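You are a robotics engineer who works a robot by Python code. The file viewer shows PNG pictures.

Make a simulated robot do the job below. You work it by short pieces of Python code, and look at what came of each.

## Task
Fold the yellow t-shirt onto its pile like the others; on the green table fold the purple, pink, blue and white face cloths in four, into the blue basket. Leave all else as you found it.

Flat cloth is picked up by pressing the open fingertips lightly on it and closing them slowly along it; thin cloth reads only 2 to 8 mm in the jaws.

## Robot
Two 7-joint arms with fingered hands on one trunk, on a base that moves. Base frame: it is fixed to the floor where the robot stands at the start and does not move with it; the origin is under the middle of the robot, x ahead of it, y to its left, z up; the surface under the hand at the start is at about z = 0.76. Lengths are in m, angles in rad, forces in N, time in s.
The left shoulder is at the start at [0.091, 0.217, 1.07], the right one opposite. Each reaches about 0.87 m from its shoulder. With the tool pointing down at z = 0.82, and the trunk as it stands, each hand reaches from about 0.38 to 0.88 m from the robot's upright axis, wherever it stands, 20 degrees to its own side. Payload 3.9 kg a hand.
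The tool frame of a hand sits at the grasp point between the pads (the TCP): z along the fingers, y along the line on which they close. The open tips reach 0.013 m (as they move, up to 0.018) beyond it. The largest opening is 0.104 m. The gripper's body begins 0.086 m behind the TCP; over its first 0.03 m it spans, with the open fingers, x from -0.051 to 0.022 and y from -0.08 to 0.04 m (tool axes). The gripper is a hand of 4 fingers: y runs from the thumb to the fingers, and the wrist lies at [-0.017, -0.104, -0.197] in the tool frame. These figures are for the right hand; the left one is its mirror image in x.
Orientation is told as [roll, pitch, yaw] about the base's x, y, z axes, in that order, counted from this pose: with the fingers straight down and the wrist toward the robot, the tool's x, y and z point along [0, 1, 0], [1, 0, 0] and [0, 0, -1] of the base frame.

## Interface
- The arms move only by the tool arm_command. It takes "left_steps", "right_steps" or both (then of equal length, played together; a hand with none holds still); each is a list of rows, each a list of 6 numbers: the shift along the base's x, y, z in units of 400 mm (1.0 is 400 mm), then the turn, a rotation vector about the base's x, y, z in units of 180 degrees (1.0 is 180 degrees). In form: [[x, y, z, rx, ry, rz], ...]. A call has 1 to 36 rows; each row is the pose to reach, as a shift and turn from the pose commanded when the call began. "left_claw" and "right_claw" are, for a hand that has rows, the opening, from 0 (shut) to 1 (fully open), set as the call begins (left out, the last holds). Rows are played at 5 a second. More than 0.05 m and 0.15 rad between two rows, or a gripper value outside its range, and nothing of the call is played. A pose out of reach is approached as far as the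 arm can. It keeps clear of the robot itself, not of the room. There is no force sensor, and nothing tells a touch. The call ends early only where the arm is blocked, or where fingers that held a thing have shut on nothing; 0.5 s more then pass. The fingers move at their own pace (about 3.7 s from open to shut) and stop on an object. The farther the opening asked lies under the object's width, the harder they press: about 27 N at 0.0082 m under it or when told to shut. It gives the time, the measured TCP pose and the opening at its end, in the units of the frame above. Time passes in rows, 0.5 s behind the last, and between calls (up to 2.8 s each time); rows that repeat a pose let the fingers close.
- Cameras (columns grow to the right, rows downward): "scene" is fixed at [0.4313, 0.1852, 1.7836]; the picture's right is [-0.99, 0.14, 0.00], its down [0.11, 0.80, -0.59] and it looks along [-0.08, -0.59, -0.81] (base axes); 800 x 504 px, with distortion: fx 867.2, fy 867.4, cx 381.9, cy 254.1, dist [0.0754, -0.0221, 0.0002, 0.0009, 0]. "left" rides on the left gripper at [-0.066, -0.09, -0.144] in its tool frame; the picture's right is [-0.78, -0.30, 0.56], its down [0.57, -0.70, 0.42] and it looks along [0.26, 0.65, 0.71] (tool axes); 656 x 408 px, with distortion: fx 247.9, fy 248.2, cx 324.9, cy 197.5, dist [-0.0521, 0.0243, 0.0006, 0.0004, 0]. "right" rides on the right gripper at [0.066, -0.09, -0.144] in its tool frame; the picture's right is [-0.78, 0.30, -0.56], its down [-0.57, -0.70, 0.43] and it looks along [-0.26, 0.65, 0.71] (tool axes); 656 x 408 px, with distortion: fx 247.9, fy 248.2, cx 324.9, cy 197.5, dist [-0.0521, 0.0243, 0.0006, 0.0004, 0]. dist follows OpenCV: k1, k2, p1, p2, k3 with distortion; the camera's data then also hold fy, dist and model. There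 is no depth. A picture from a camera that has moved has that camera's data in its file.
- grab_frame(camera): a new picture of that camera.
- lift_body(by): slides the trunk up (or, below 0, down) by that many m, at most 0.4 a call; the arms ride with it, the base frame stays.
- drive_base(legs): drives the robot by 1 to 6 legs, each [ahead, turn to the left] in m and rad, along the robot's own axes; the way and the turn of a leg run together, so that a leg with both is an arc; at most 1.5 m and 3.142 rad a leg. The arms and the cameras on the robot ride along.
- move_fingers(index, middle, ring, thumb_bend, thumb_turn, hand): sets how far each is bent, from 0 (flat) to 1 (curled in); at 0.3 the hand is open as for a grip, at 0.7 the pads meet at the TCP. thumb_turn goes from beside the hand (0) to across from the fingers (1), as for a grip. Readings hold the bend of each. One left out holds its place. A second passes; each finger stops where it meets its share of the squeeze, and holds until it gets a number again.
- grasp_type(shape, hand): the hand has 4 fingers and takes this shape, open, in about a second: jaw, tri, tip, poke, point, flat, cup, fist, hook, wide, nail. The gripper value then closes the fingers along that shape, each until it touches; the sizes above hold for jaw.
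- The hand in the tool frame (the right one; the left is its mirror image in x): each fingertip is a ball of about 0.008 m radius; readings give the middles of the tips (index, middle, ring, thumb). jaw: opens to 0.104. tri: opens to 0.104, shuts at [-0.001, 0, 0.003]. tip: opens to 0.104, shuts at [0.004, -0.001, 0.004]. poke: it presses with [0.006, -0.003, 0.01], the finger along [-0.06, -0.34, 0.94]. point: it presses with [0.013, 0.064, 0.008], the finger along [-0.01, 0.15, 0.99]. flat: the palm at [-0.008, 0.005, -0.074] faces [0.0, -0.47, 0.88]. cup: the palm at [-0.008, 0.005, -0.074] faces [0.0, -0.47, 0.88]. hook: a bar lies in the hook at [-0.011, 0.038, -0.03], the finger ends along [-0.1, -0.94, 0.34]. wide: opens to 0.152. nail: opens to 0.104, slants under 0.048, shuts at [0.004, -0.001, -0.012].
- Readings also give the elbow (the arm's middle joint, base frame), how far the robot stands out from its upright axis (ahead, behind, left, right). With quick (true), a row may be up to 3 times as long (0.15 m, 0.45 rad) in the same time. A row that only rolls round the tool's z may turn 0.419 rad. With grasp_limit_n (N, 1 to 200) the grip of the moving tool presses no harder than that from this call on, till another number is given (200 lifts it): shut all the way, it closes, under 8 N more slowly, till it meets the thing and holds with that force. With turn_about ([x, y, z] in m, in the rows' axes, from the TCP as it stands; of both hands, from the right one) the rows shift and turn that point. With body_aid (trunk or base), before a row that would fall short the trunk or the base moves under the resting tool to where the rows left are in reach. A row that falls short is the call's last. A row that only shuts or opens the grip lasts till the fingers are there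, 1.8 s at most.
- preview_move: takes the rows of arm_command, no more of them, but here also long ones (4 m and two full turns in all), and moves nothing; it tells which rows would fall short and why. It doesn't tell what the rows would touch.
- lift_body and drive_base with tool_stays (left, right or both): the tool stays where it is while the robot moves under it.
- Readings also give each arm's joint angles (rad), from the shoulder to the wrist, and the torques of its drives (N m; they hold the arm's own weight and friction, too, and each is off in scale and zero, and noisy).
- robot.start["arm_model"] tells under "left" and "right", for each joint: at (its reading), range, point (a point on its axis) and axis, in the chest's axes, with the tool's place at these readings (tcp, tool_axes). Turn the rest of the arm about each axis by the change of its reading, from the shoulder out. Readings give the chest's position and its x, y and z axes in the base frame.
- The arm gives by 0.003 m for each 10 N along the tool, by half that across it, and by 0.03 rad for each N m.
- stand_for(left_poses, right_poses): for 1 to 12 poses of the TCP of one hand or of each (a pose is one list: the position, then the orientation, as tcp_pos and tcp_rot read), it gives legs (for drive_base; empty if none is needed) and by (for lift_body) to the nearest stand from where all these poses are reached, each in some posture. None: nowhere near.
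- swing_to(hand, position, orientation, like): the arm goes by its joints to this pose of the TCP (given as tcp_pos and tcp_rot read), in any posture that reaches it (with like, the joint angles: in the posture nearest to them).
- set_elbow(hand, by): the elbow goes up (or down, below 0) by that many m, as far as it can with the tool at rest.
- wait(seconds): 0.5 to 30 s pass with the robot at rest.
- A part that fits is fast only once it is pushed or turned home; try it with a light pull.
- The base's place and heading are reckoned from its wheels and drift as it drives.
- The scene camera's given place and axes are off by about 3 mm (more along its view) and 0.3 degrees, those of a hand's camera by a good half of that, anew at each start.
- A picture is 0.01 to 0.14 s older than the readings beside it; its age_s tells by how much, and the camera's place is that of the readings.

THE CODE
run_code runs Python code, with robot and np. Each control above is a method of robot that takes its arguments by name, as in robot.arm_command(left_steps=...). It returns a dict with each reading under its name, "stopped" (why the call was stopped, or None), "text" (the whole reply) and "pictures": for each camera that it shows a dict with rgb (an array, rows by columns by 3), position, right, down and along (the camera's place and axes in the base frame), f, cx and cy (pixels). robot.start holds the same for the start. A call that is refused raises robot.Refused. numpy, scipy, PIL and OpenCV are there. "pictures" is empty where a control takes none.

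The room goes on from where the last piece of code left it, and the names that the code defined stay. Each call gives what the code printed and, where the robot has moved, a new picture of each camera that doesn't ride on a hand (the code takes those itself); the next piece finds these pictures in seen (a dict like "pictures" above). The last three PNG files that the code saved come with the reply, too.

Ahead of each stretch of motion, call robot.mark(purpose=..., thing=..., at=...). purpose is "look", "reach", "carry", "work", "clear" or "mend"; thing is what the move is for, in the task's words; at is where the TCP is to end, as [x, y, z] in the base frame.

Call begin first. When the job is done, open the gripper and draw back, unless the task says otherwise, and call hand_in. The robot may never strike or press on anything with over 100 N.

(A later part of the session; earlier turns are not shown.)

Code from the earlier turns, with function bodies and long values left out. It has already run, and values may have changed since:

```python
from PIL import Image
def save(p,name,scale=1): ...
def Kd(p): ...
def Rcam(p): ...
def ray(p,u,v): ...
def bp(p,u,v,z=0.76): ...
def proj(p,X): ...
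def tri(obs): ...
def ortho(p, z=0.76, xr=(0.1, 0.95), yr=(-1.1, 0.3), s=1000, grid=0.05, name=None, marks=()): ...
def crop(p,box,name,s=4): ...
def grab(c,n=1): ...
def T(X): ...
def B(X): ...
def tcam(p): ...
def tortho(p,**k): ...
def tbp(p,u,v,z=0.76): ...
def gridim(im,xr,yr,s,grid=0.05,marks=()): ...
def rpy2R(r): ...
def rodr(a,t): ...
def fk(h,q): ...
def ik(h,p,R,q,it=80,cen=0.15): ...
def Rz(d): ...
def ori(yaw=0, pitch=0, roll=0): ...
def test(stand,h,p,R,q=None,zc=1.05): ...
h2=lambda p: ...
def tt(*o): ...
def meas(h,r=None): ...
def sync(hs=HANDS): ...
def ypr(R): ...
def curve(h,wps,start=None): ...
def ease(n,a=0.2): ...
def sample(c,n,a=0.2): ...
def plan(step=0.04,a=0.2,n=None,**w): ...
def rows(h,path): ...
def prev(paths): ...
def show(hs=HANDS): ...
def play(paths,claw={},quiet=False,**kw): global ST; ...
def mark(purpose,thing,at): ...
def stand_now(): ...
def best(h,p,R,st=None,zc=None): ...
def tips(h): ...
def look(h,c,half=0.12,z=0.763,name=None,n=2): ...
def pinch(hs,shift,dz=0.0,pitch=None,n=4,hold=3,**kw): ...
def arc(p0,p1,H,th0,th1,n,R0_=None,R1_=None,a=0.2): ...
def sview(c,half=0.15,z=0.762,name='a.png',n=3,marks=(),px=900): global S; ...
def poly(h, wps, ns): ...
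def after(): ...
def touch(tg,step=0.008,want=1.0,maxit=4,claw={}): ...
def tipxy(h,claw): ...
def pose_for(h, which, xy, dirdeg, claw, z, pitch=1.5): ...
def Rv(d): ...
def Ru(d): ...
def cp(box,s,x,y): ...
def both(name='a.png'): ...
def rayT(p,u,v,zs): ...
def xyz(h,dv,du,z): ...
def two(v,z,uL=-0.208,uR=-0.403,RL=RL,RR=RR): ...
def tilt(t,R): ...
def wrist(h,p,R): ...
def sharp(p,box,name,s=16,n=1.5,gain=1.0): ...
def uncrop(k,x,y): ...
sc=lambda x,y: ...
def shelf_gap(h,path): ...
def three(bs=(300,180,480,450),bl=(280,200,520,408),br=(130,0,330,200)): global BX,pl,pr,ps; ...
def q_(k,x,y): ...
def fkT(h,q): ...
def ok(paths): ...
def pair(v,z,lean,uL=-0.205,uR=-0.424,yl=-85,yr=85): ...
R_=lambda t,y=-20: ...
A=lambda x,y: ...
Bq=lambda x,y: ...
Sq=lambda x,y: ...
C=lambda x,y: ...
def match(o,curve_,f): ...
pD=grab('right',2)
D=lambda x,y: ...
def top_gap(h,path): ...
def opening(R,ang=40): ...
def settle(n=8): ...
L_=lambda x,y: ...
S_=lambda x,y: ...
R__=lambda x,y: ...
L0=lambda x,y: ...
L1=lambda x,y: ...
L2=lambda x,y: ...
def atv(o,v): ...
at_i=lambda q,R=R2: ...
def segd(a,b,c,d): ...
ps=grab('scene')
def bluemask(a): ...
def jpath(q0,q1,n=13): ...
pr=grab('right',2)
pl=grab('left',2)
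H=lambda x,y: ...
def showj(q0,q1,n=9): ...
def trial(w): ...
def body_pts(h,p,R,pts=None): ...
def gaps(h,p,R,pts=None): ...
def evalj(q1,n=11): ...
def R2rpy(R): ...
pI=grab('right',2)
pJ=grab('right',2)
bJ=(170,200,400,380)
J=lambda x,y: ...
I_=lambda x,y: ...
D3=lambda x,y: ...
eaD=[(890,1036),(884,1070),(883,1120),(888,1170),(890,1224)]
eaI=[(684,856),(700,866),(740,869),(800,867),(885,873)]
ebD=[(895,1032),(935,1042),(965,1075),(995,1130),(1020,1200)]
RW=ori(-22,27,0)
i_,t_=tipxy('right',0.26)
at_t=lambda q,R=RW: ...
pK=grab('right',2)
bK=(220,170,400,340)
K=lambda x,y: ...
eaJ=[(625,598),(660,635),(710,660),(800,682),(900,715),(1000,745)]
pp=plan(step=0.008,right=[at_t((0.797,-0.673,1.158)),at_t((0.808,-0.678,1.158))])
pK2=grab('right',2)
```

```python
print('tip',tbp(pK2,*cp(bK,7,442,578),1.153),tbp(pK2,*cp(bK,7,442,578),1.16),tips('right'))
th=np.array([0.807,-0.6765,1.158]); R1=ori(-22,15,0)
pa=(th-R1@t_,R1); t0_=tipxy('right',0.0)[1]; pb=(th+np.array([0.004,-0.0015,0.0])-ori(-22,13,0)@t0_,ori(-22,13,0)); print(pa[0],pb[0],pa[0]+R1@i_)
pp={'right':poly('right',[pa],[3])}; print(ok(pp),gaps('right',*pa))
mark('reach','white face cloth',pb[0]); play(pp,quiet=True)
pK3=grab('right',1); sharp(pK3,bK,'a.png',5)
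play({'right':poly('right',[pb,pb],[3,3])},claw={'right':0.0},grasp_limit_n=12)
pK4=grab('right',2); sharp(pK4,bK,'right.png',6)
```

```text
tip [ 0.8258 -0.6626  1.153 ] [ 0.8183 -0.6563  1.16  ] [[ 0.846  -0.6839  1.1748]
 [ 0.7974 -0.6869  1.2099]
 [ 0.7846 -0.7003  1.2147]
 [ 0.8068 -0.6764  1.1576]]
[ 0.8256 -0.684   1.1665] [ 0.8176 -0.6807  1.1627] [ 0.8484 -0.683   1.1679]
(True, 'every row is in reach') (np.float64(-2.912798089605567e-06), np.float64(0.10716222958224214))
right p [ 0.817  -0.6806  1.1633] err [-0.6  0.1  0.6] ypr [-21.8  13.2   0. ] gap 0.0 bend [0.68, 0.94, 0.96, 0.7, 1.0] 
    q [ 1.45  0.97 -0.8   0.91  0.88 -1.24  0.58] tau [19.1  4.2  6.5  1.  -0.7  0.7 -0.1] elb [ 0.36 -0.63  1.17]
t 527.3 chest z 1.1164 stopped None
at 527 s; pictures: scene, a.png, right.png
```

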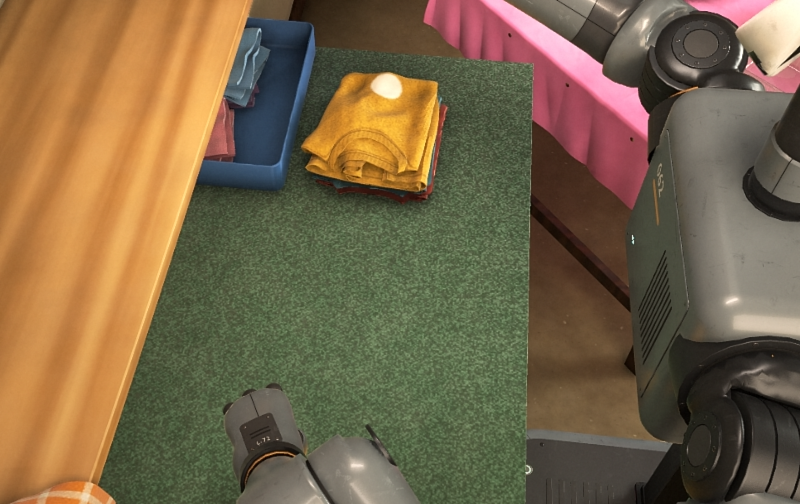

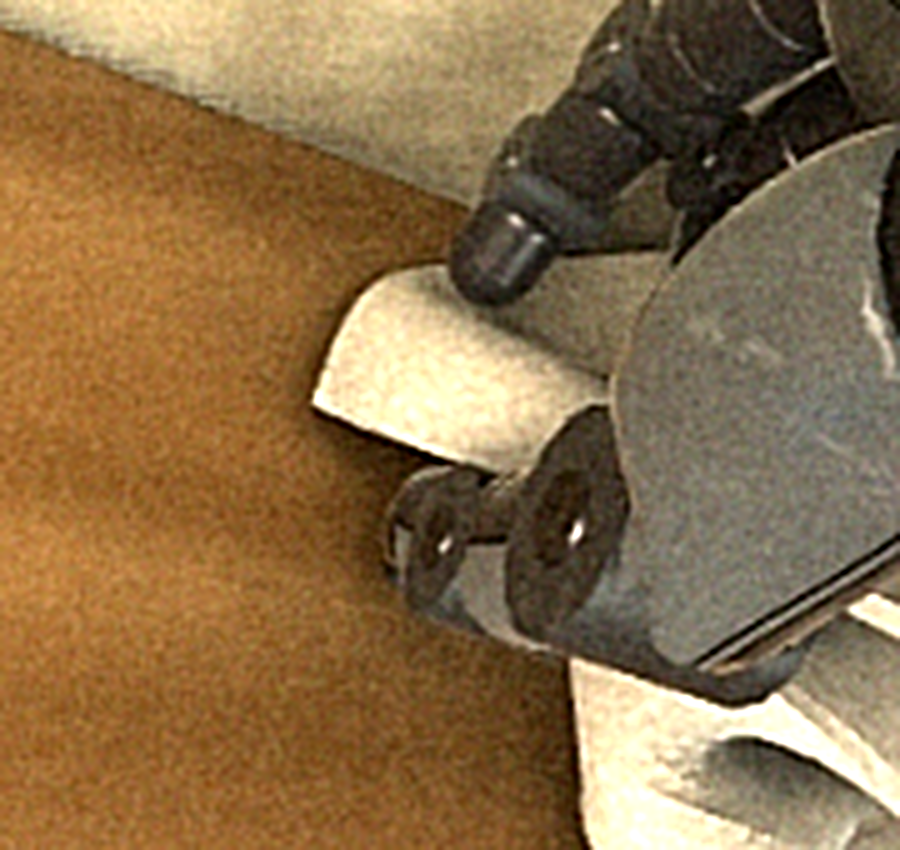

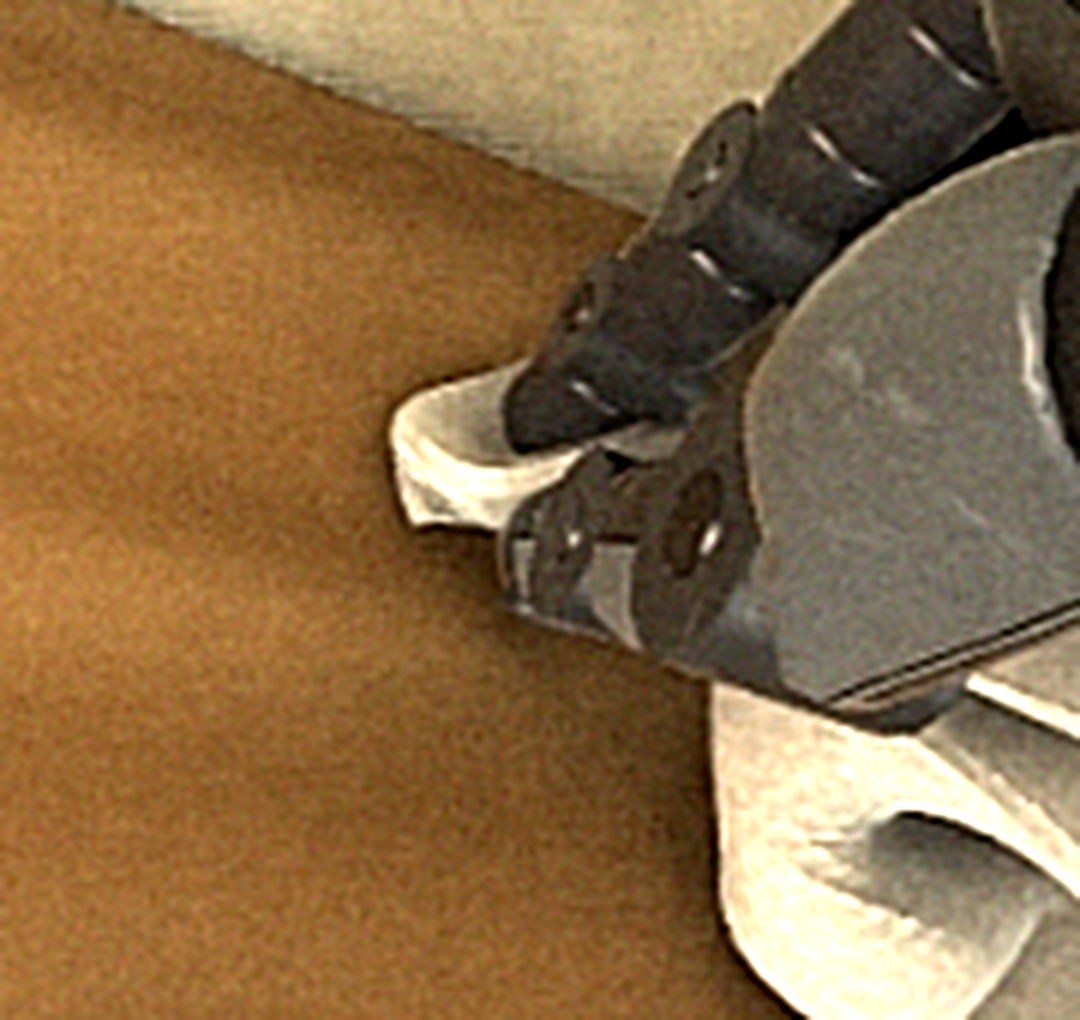

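```python
up=np.array([0.782,-0.648,1.212]); pp=plan(step=0.016,right=[(up,ori(-15,20,0))]); print(ok(pp),gaps('right',*pp['right'][-1]))
mark('carry','white face cloth',up); play(pp)
pK=grab('right',2); sharp(pK,(220,170,460,408),'right.png',5)
```

```text
(True, 'every row is in reach') (np.float64(0.04344949641685837), np.float64(0.07545064861104539))
right p [ 0.7816 -0.6472  1.2117] err [-0.4  0.8 -0.3] ypr [-14.9  20.    0. ] gap 0.0 bend [0.69, 1.0, 1.0, 0.7, 1.0] 
    q [ 1.37  1.15 -0.74  1.29  0.92 -1.25  0.64] tau [19.2  4.4  9.3  0.1 -0.7  0.9 -0.1] elb [ 0.33 -0.67  1.17]
t 529.0 chest z 1.1141 stopped None
at 529 s; pictures: scene, right.png
```

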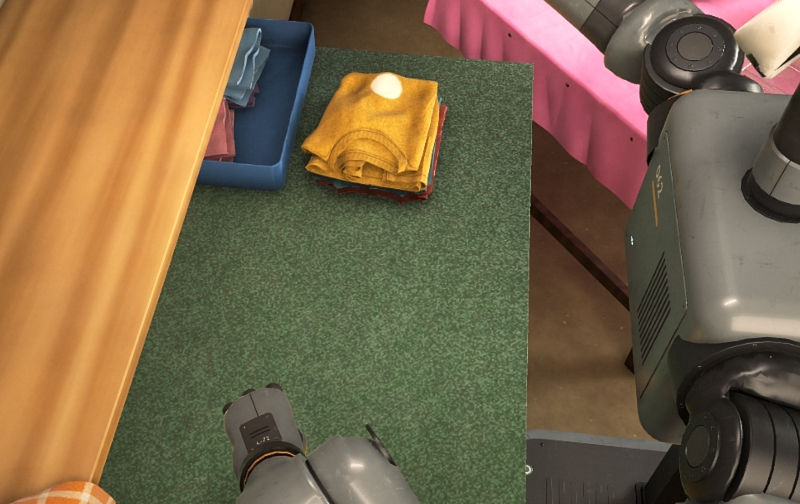

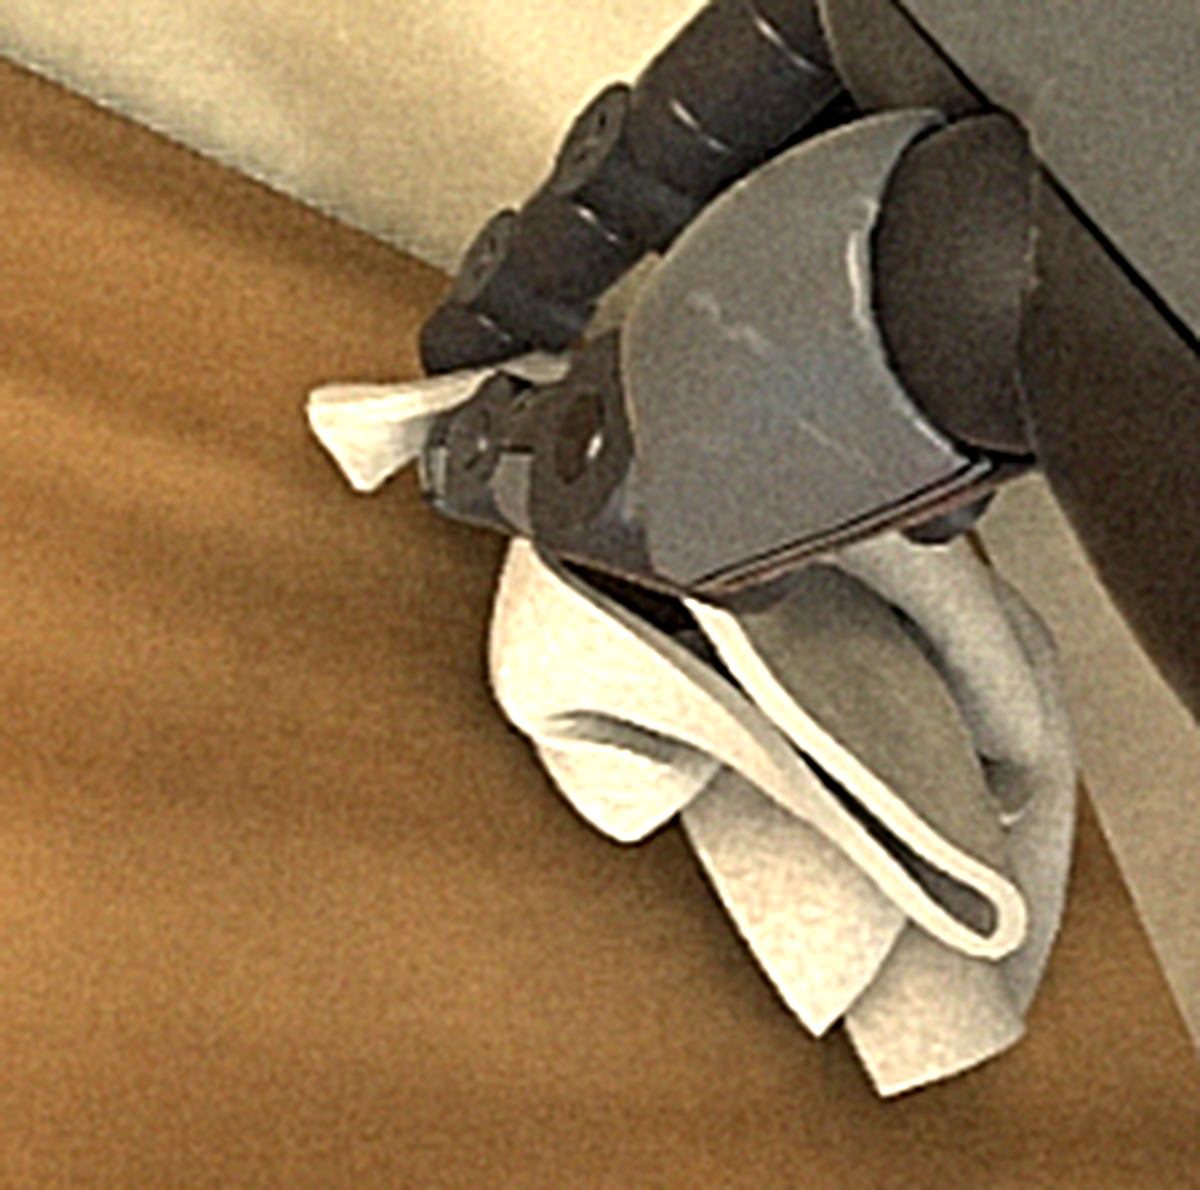

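```python
p1=(0.69,-0.42,1.262)
pp=plan(step=0.032,right=[((0.74,-0.56,1.245),ori(-8,22,0)),(p1,ori(0,22,0))]); print(ok(pp),min(gaps('right',*x)[1] for x in pp['right']))
mark('carry','white face cloth',p1); play(pp,quiet=True)
mark('carry','white face cloth',(0.578,-0.42,1.262)); ST=robot.drive_base(legs=[[-0.111,0]]); after()
pp=plan(step=0.028,right=[((0.50,-0.395,1.29),ori(0,14,0)),((0.455,-0.39,1.23),ori(0,7,0)),((0.45,-0.39,1.10),ori(0,0,0))])
o=ok(pp); print(len(pp['right']),o,np.min([gaps('right',*x) for x in pp['right']],axis=0))
pF=grab('right',1); a=Image.fromarray(pF['rgb']); a.resize((a.width*2,a.height*2),Image.LANCZOS).save('a.png')
if o[0]:
    mark('carry','white face cloth',(0.45,-0.39,1.10)); play(pp); settle(10)
    three((260,80,500,400),(200,0,520,250),(130,180,450,408))
```

```text
(True, 'every row is in reach') 0.05283915495786598
stand [-0.0794 -0.2499 -0.0031] 1.1141
left p [ 0.4196 -0.0992  0.8949] err [0. 0. 0.] ypr [-57.9  11.9  -5.1] gap 0.0266 bend [0.61, 0.93, 0.95, 0.6, 1.0] 
    q [ 0.26  1.06 -0.24  2.23  1.46 -1.07 -0.21] tau [ 7.6  4.5  5.7  2.  -0.6  0.9  0.1] elb [0.08 0.22 0.98]
right p [ 0.5811 -0.4191  1.2611] err [0. 0. 0.] ypr [ 0.1 22.   0. ] gap 0.0 bend [0.69, 1.0, 1.0, 0.7, 1.0] 
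    q [ 1.46  1.07 -0.71  1.77  0.97 -1.5   0.9 ] tau [16.8  3.9  9.8 -1.2 -0.9  0.8 -0.1] elb [ 0.23 -0.65  1.19]
t 533.5 chest z 1.1141 stopped None
13 (True, 'every row is in reach') [0.105  0.1203]
right p [ 0.4493 -0.3897  1.1005] err [-0.7  0.3  0.5] ypr [-0.  -0.   0.2] gap 0.0 bend [0.69, 1.0, 1.0, 0.7, 1.0] 
    q [ 1.28  1.27 -0.76  2.25  1.29 -1.62  1.22] tau [13.6  3.7 10.2 -2.6 -0.9  0.5 -0.1] elb [ 0.19 -0.7   1.17]
t 536.7 chest z 1.1139 stopped None
at 540 s; pictures: scene, scene.png, left.png, right.png
```

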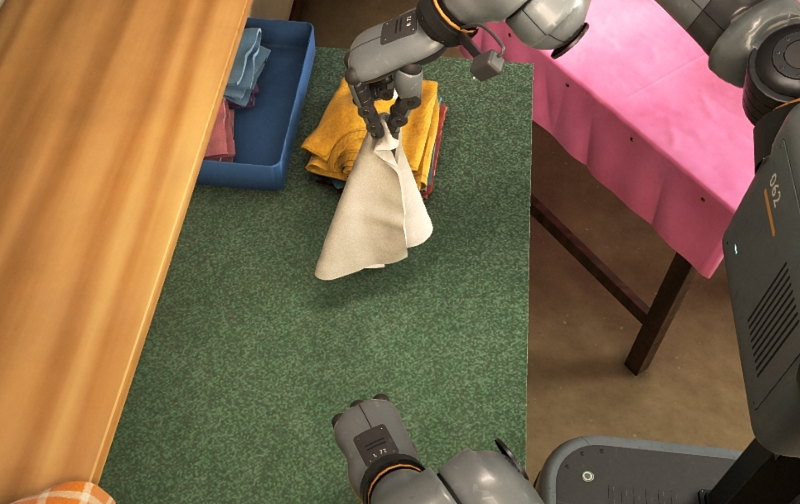

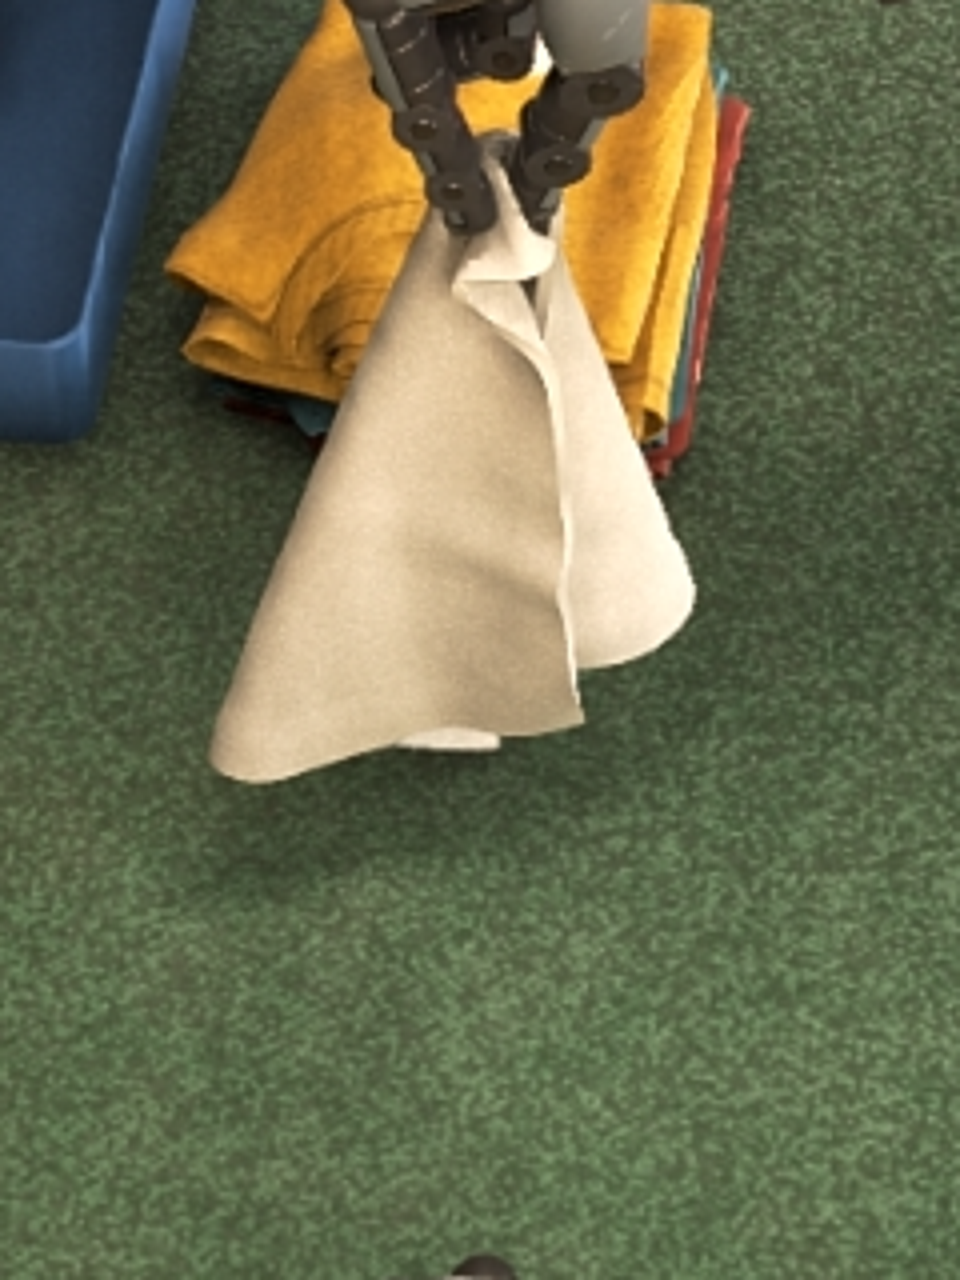

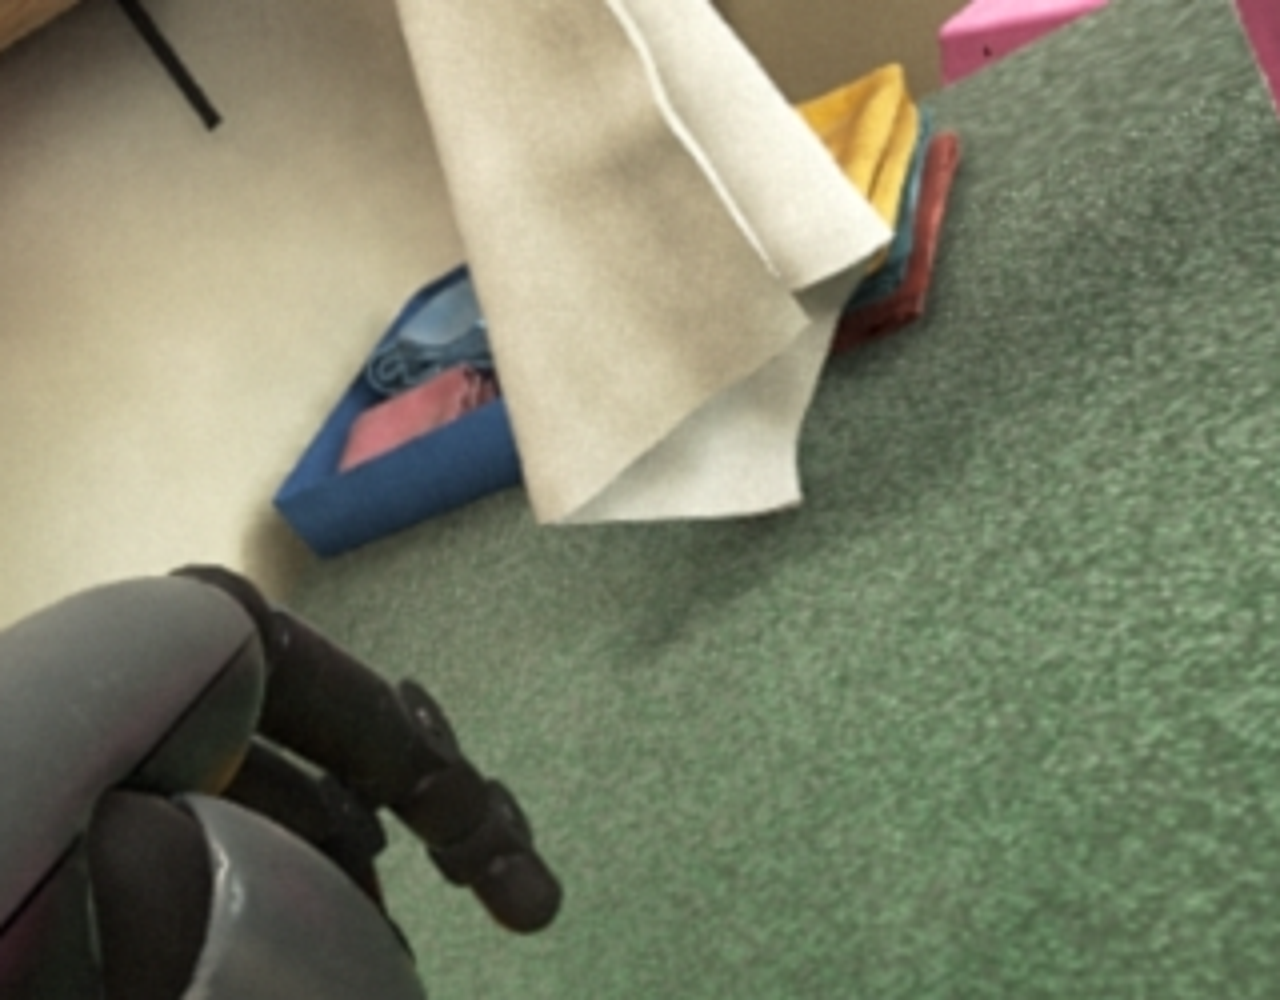

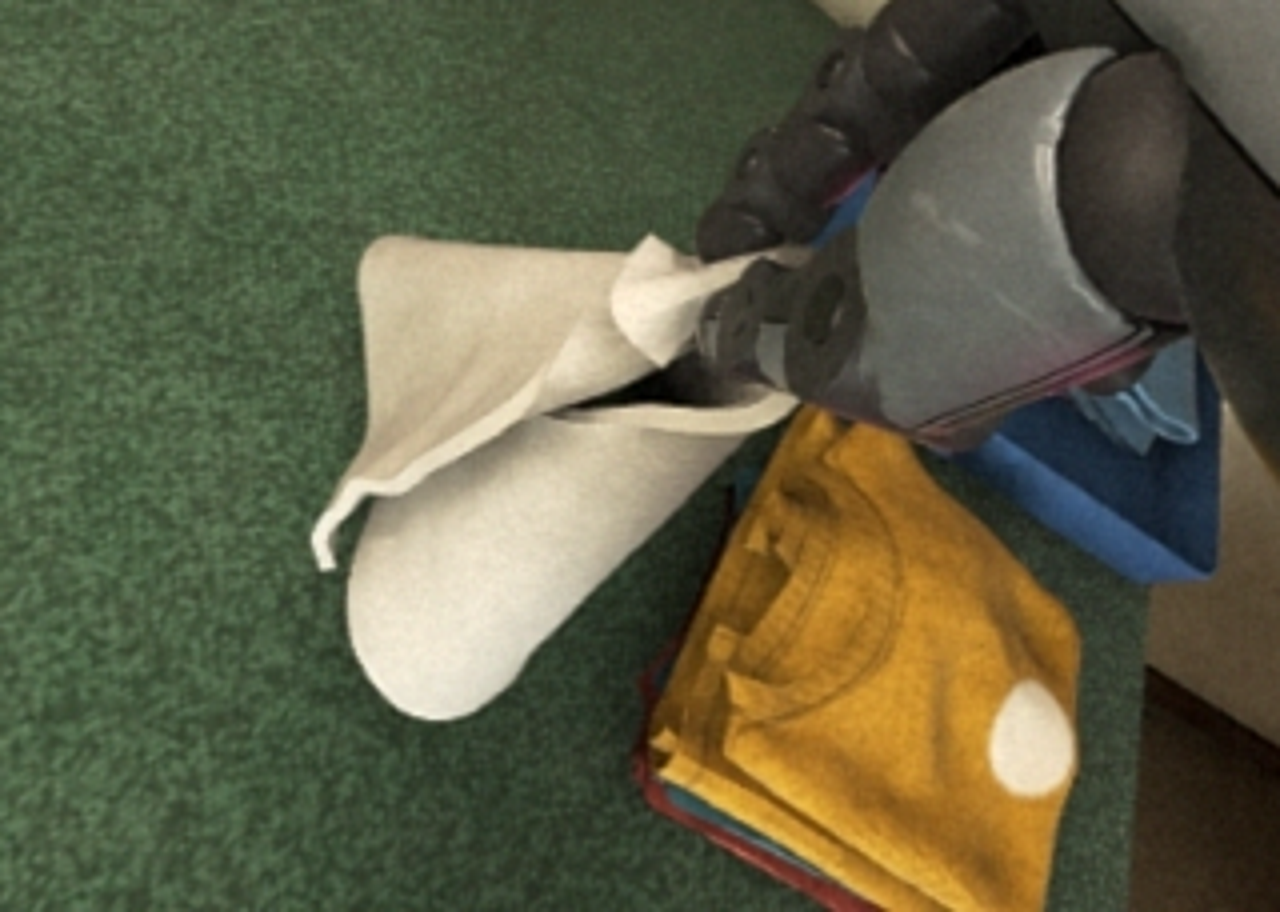

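```python
three((300,110,450,300),(300,0,460,150),(180,220,340,380))
BS=(340,190,440,290); BL=(340,10,440,140); BR=(195,265,295,375)
sharp(ps,BS,'scene.png',9); sharp(pl,BL,'left.png',8); sharp(pr,BR,'right.png',9)
```

```text
at 544 s; pictures: scene.png, left.png, right.png
```

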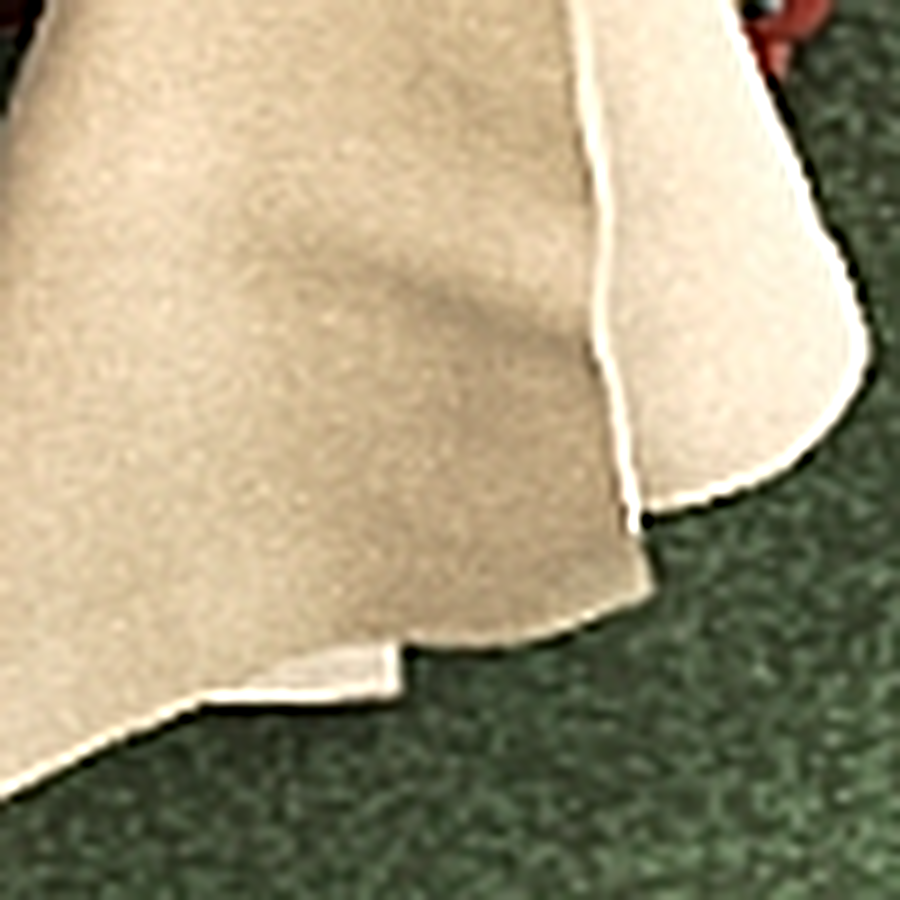

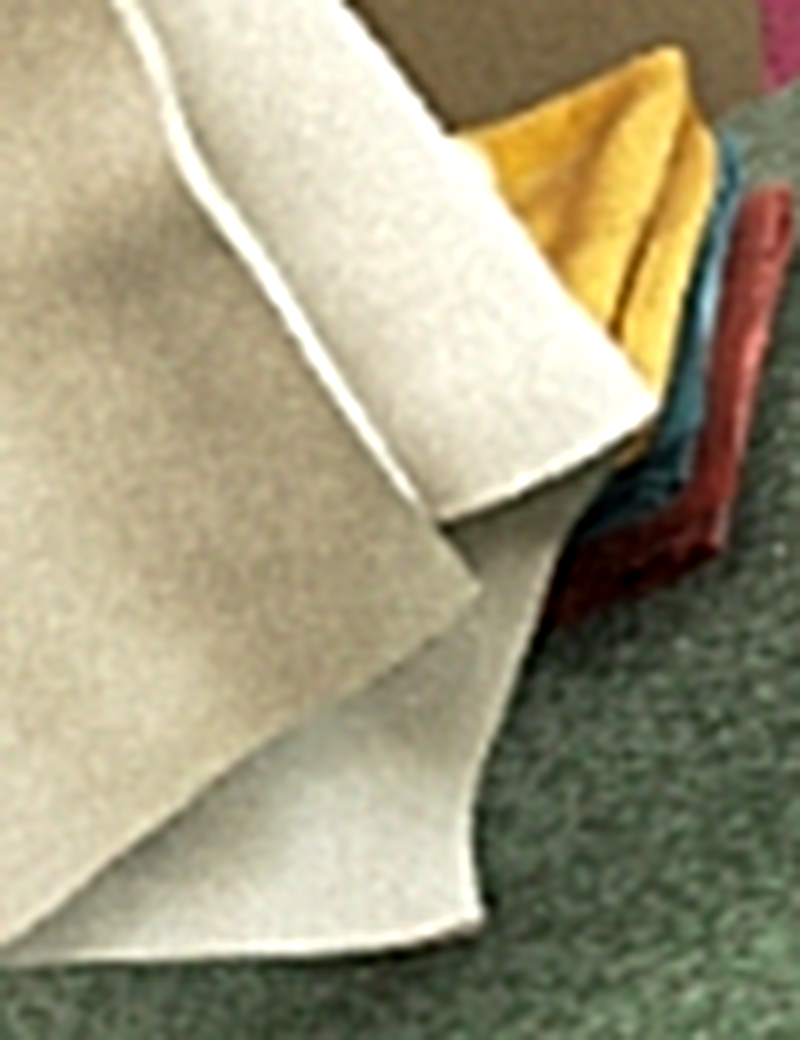

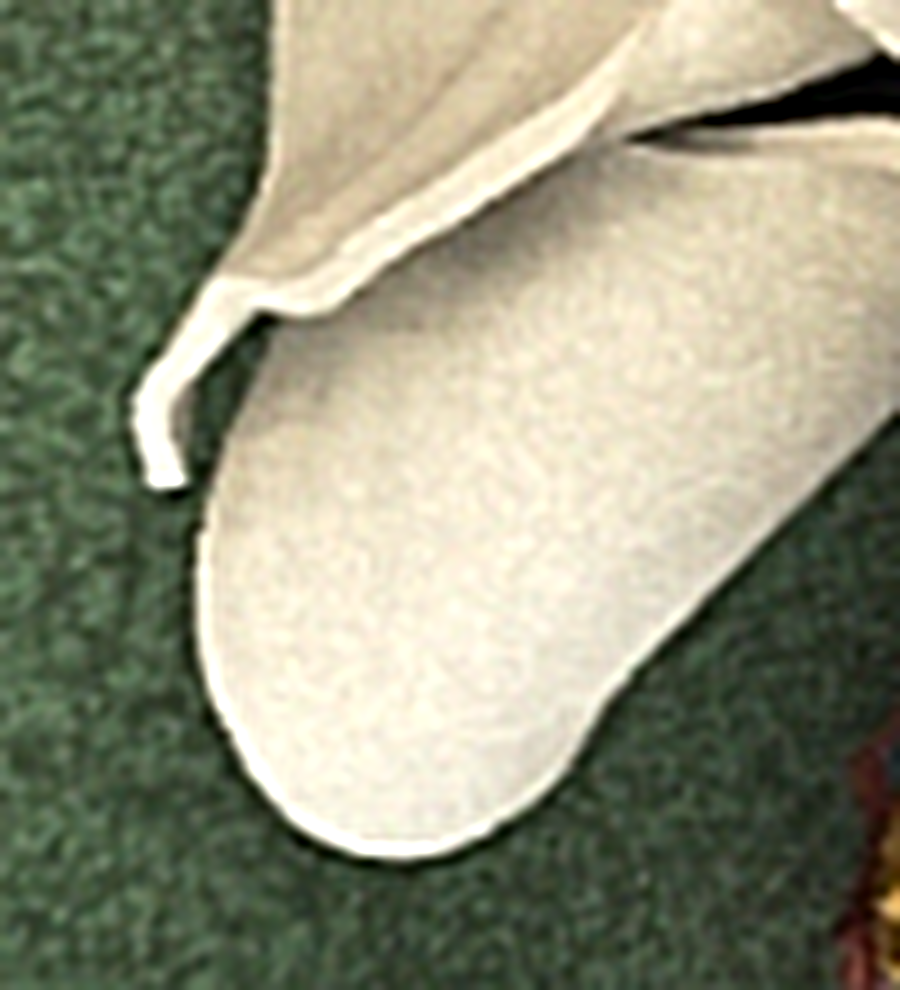

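```python
S_=lambda x,y:(ps,*cp(BS,9,x,y)); L_=lambda x,y:(pl,*cp(BL,8,x,y)); Rr=lambda x,y:(pr,*cp(BR,9,x,y))
print('corner',tt(S_(652,592),L_(480,588),Rr(168,485)),tt(L_(480,588),Rr(168,485)))
print('lowest',tt(S_(398,690),L_(480,918)))
eR=[(168,485),(152,410),(230,295),(310,300),(400,235),(600,100)]
for c in [(425,505),(350,405),(280,305),(190,180),(130,20)]: print('e1',match(L_(*c),eR,Rr))
eS=[(652,592),(560,630),(470,647),(400,640),(300,660),(200,700),(0,795)]
for c in [(420,640),(330,710),(200,800),(50,910)]: print('low',match(L_(*c),eS,S_))
bR=[(270,340),(215,470),(200,580),(230,720),(300,825),(400,858),(520,810),(600,715)]
for c in [(445,520),(520,495),(590,455),(655,405)]: print('inner',match(L_(*c),bR,Rr),match(L_(*c),[(640,512),(720,495),(800,455),(850,400),(865,345)],S_)[:2])
```

```text
corner (array([ 0.4105, -0.3878,  0.8596]), array([0.0041, 0.0021, 0.0028])) (array([ 0.412 , -0.3867,  0.8578]), array([0.0011, 0.0011]))
lowest (array([ 0.4531, -0.4416,  0.7564]), array([0.0025, 0.0025]))
e1 (array([ 0.4123, -0.3812,  0.8784]), np.float64(0.0001), array([164., 465.]))
e1 (array([ 0.4146, -0.3725,  0.9029]), np.float64(0.0), array([156., 404.]))
e1 (array([ 0.4177, -0.3702,  0.923 ]), np.float64(0.0002), array([189., 356.]))
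e1 (array([ 0.4214, -0.3674,  0.9465]), np.float64(0.0001), array([230., 295.]))
e1 (array([ 0.4213, -0.3728,  0.9688]), np.float64(0.0), array([319., 293.]))
low (array([ 0.4245, -0.3871,  0.8526]), np.float64(0.0001), array([536., 634.]))
low (array([ 0.4464, -0.3886,  0.8453]), np.float64(0.0), array([389., 642.]))
low (array([ 0.4732, -0.376 ,  0.8438]), np.float64(0.0001), array([200., 700.]))
low (array([ 0.5009, -0.3535,  0.8454]), np.float64(0.0014), array([  0., 795.]))
inner (array([ 0.4129, -0.3906,  0.8706]), np.float64(0.0), array([212., 493.])) (array([ 0.4128, -0.3985,  0.8681]), np.float64(0.0024))
inner (array([ 0.4014, -0.3974,  0.8664]), np.float64(0.0002), array([203., 595.])) (array([ 0.4036, -0.4069,  0.8624]), np.float64(0.0001))
inner (array([ 0.3904, -0.4095,  0.863 ]), np.float64(0.0001), array([228., 713.])) (array([ 0.3919, -0.4161,  0.8602]), np.float64(0.0))
inner (array([ 0.3833, -0.4407,  0.8538]), np.float64(0.0), array([374., 849.])) (array([ 0.3818, -0.4323,  0.8573]), np.float64(0.0))
at 544 s; pictures: none, as the robot has not moved
```

```python
R2=ori(-100,0,65); io=np.array([-0.009,0.0201,0.0046])
pp=plan(step=0.03,left=[((0.385,-0.24,0.925),ori(-82,6,32)),at_i((0.385,-0.372,0.94),R2)]); print(len(pp['left']),ok(pp),pp['left'][-1][0])
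mark('reach','white face cloth',pp['left'][-1][0]); play(pp,claw={'left':0.26})
pl0,pr0,ps0=pl,pr,ps
three((300,110,480,320),(220,130,460,370),(150,220,340,400)); sharp(pl,(220,150,460,350),'left.png',7); print(tips('left'))
```

```text
19 (True, 'every row is in reach') [ 0.3881 -0.3521  0.9501]
left p [ 0.3878 -0.3524  0.9511] err [-0.3 -0.2  1. ] ypr [-100.1   -0.    65.2] gap 0.0281 bend [0.6, 0.93, 0.95, 0.6, 1.0] 
    q [ 0.66  0.65 -1.14  2.34 -0.   -0.93 -0.36] tau [ 7.8  0.   4.8  3.6 -1.6  0.8  0.1] elb [0.18 0.1  0.94]
t 548.4 chest z 1.1139 stopped None
[[ 0.3837 -0.3727  0.942 ]
 [ 0.3517 -0.3433  0.9799]
 [ 0.3529 -0.339   1.0008]
 [ 0.3954 -0.3302  0.9497]]
at 548 s; pictures: scene, scene.png, right.png, left.png
```

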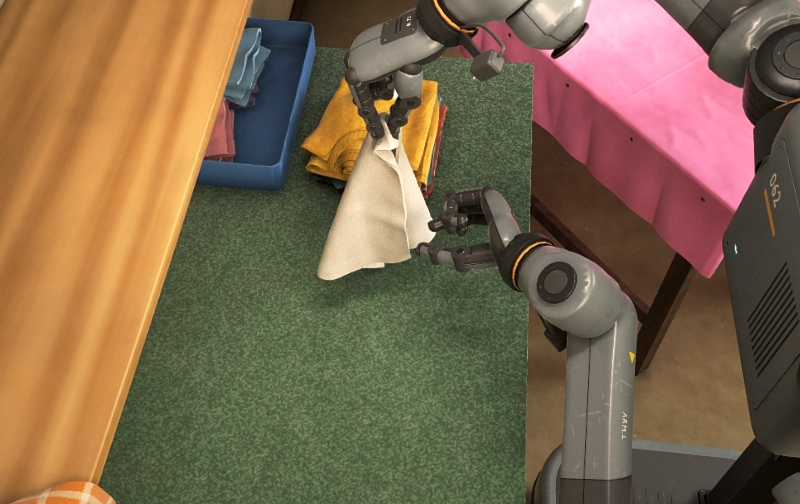

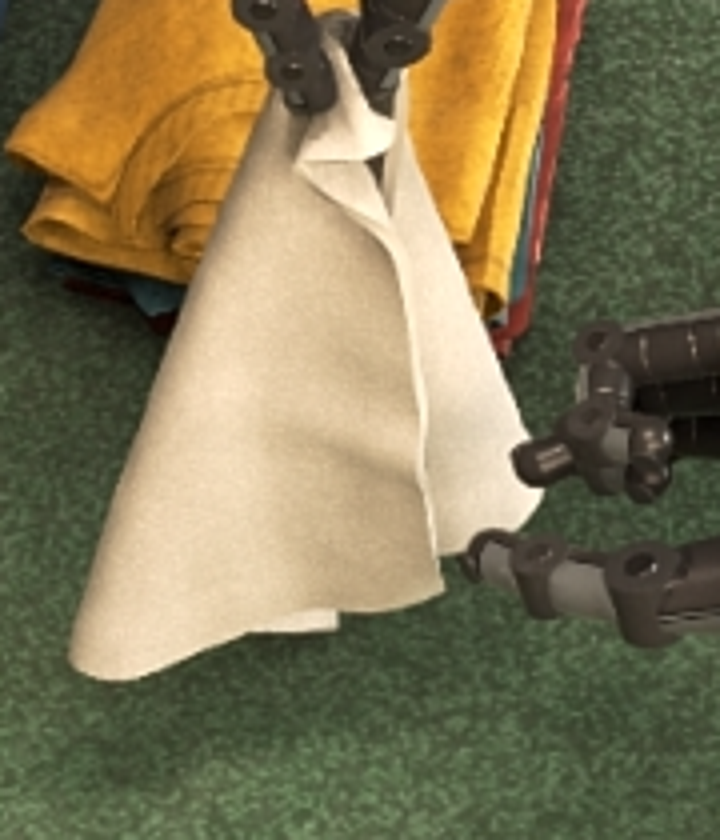

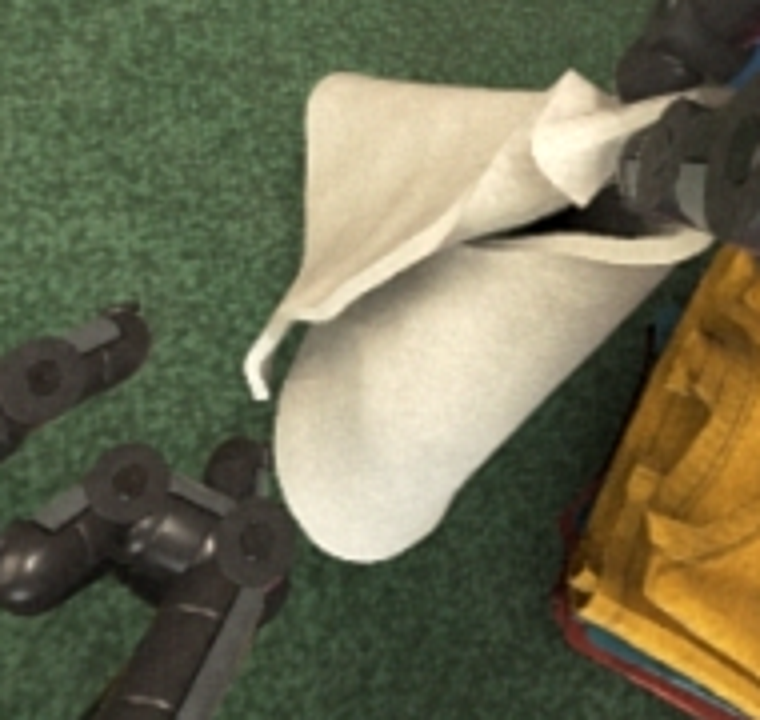

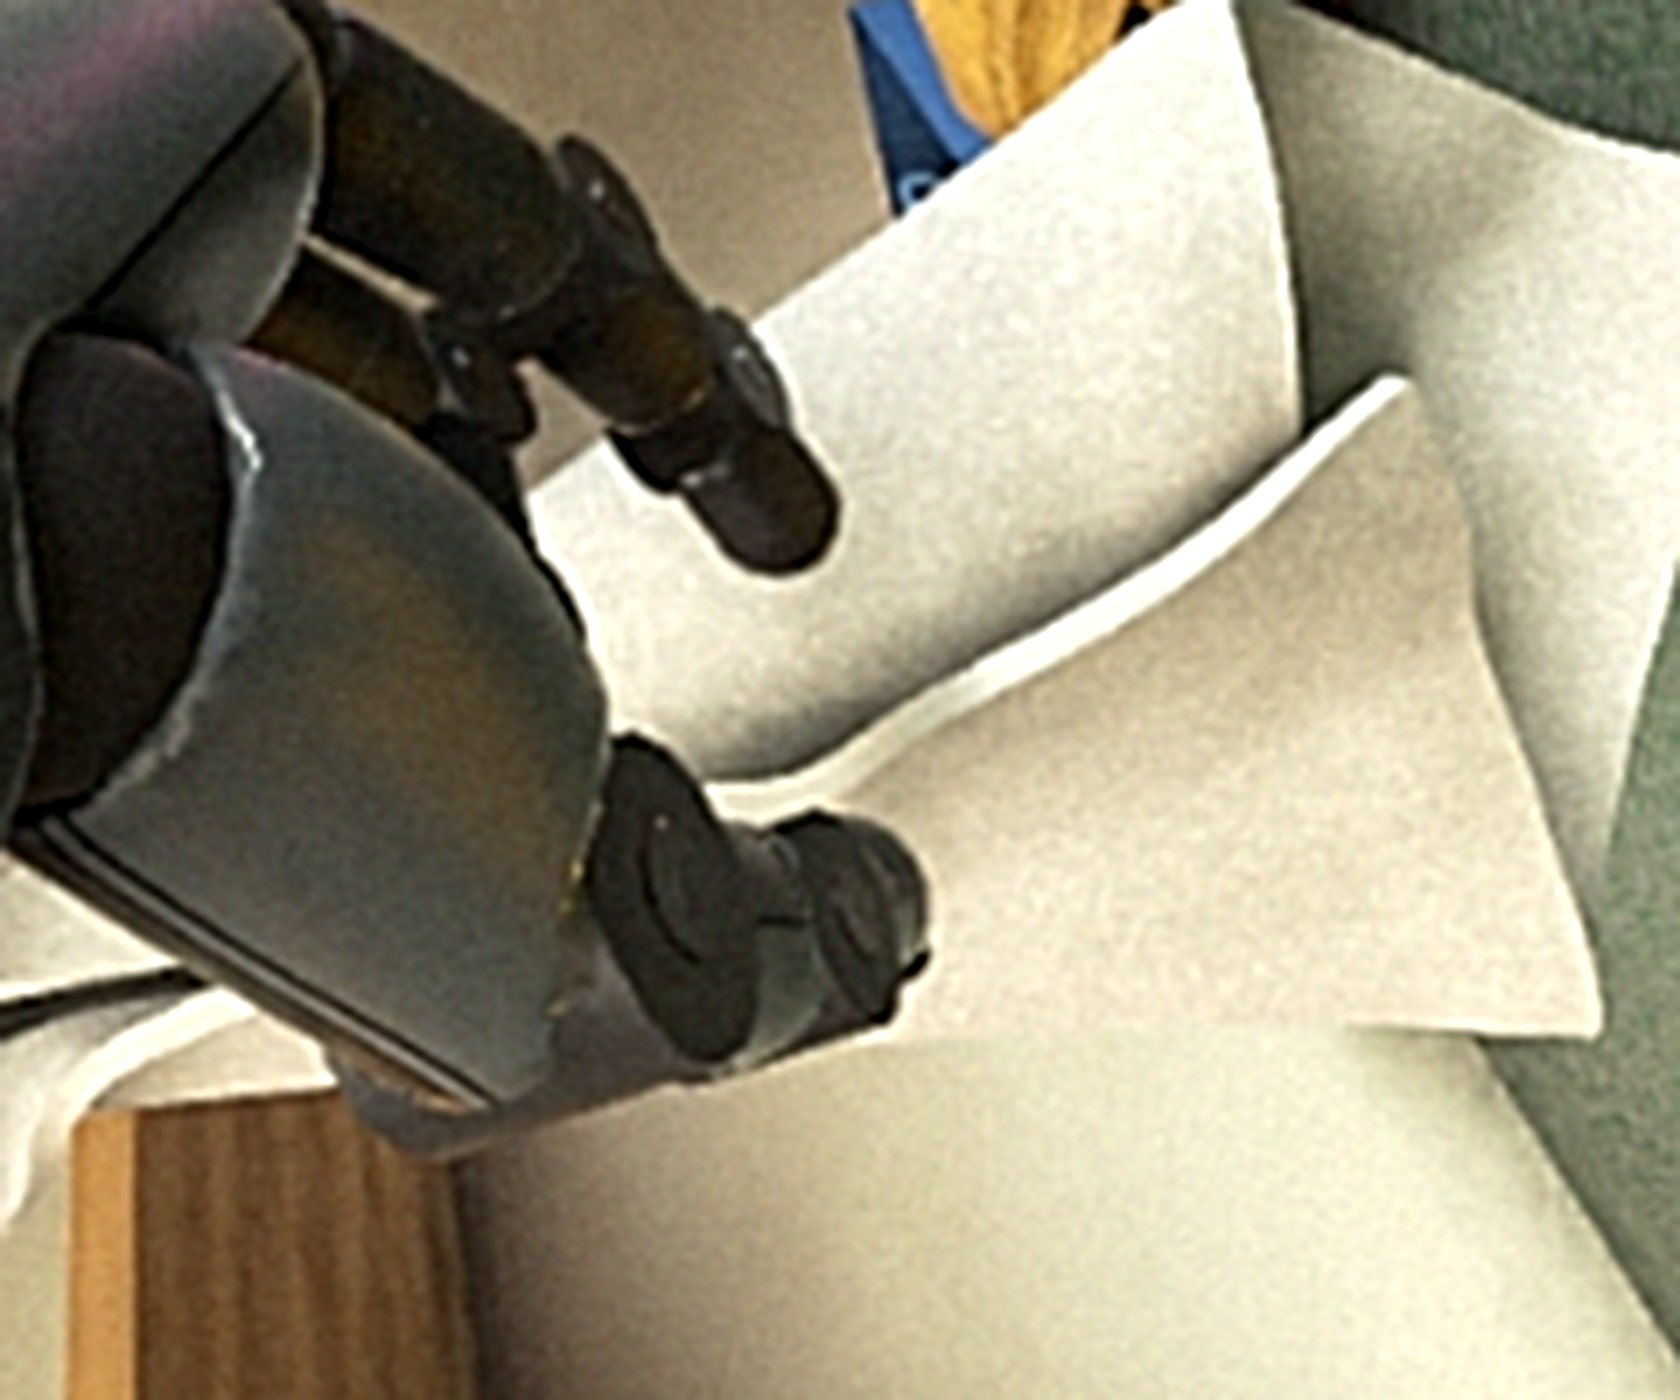

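```python
L2=lambda x,y:(pl,*cp((220,150,460,350),7,x,y)); Rq=lambda x,y:q_('r',x,y)
eR=[(258,398),(252,365),(290,310),(325,315),(365,285),(455,225)]
print('corner',tt(L2(1398,380),Rq(258,398)))
for c in [(1300,460),(1150,575),(950,690),(800,790)]: print('e1',match(L2(*c),eR,Rq))
bR=[(310,335),(283,390),(275,440),(290,505),(325,548),(370,562),(420,540)]
for c in [(1300,410),(1295,300),(1275,170),(1235,10)]: print('inner low',match(L2(*c),bR,Rq))
eS=[(443,590),(400,605),(360,612),(330,610),(260,625),(200,650),(120,680)]
for c in [(1440,450),(1475,600),(1520,750),(1590,950)]: print('low',match(L2(*c),eS,lambda x,y:q_('s',x,y)))
print('inner edge top',match(L2(100,990),[(470,243),(520,243),(600,252),(690,255)],Rq))
```

```text
corner (array([ 0.4139, -0.3864,  0.8591]), array([0.0018, 0.0018]))
e1 (array([ 0.4163, -0.3794,  0.8764]), np.float64(0.0), array([253., 372.]))
e1 (array([ 0.4377, -0.3879,  0.8951]), np.float64(0.0), array([327., 313.]))
e1 (array([ 0.4244, -0.3716,  0.9291]), np.float64(0.0), array([286., 316.]))
e1 (array([ 0.4646, -0.3972,  0.951 ]), np.float64(0.0019), array([455., 225.]))
inner low (array([ 0.4212, -0.3917,  0.8696]), np.float64(0.0001), array([290., 376.]))
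inner low (array([ 0.406 , -0.3968,  0.8672]), np.float64(0.0001), array([277., 429.]))
inner low (array([ 0.3938, -0.4088,  0.8631]), np.float64(0.0001), array([285., 484.]))
inner low (array([ 0.3832, -0.4321,  0.8562]), np.float64(0.0002), array([325., 548.]))
low (array([ 0.429 , -0.3832,  0.8537]), np.float64(0.0001), array([383., 608.]))
low (array([ 0.4585, -0.3788,  0.8497]), np.float64(0.0), array([293., 618.]))
low (array([ 0.4818, -0.3674,  0.8483]), np.float64(0.0001), array([219., 642.]))
low (array([ 0.5124, -0.3498,  0.8462]), np.float64(0.0002), array([120., 680.]))
inner edge top (array([ 0.4292, -0.3791,  1.0442]), np.float64(0.0007), array([470., 243.]))
at 548 s; pictures: none, as the robot has not moved
```

```python
L0=lambda x,y:(pl0,*cp(BL,8,x,y)); e10=[(480,588),(425,505),(350,405),(280,305),(190,180),(130,20)]
E=[match(L2(*c),e10,L0) for c in [(1398,380),(1300,460),(1150,575),(950,690),(800,790)]]
for e in E: print(e)
pp=plan(step=0.013,left=[at_i((0.412,-0.378,0.939),R2),at_i((0.436,-0.379,0.933),R2)]); print(len(pp['left']),ok(pp))
mark('reach','white face cloth',pp['left'][-1][0]); play(pp)
three((300,110,480,320),(220,130,460,370),(150,220,340,400)); sharp(pl,(220,150,460,350),'left.png',6)
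```

```text
(array([ 0.4091, -0.3798,  0.8621]), np.float64(0.0002), array([477., 584.]))
(array([ 0.4101, -0.3743,  0.8793]), np.float64(0.0001), array([431., 514.]))
(array([ 0.4128, -0.368 ,  0.9024]), np.float64(0.0001), array([358., 416.]))
(array([ 0.4177, -0.3665,  0.9301]), np.float64(0.0001), array([256., 272.]))
(array([ 0.4193, -0.3619,  0.9513]), np.float64(0.0002), array([181., 155.]))
5 (True, 'every row is in reach')
left p [ 0.4384 -0.3593  0.9435] err [-0.7 -0.1  0.4] ypr [-100.1   -0.    65.1] gap 0.0281 bend [0.6, 0.93, 0.95, 0.6, 1.0] 
    q [ 0.72  0.63 -1.1   2.19  0.09 -0.82 -0.39] tau [ 8.2  1.   5.2  3.6 -1.6  0.9  0. ] elb [0.2  0.1  0.95]
t 549.9 chest z 1.1139 stopped None
at 551 s; pictures: scene, scene.png, right.png, left.png
```

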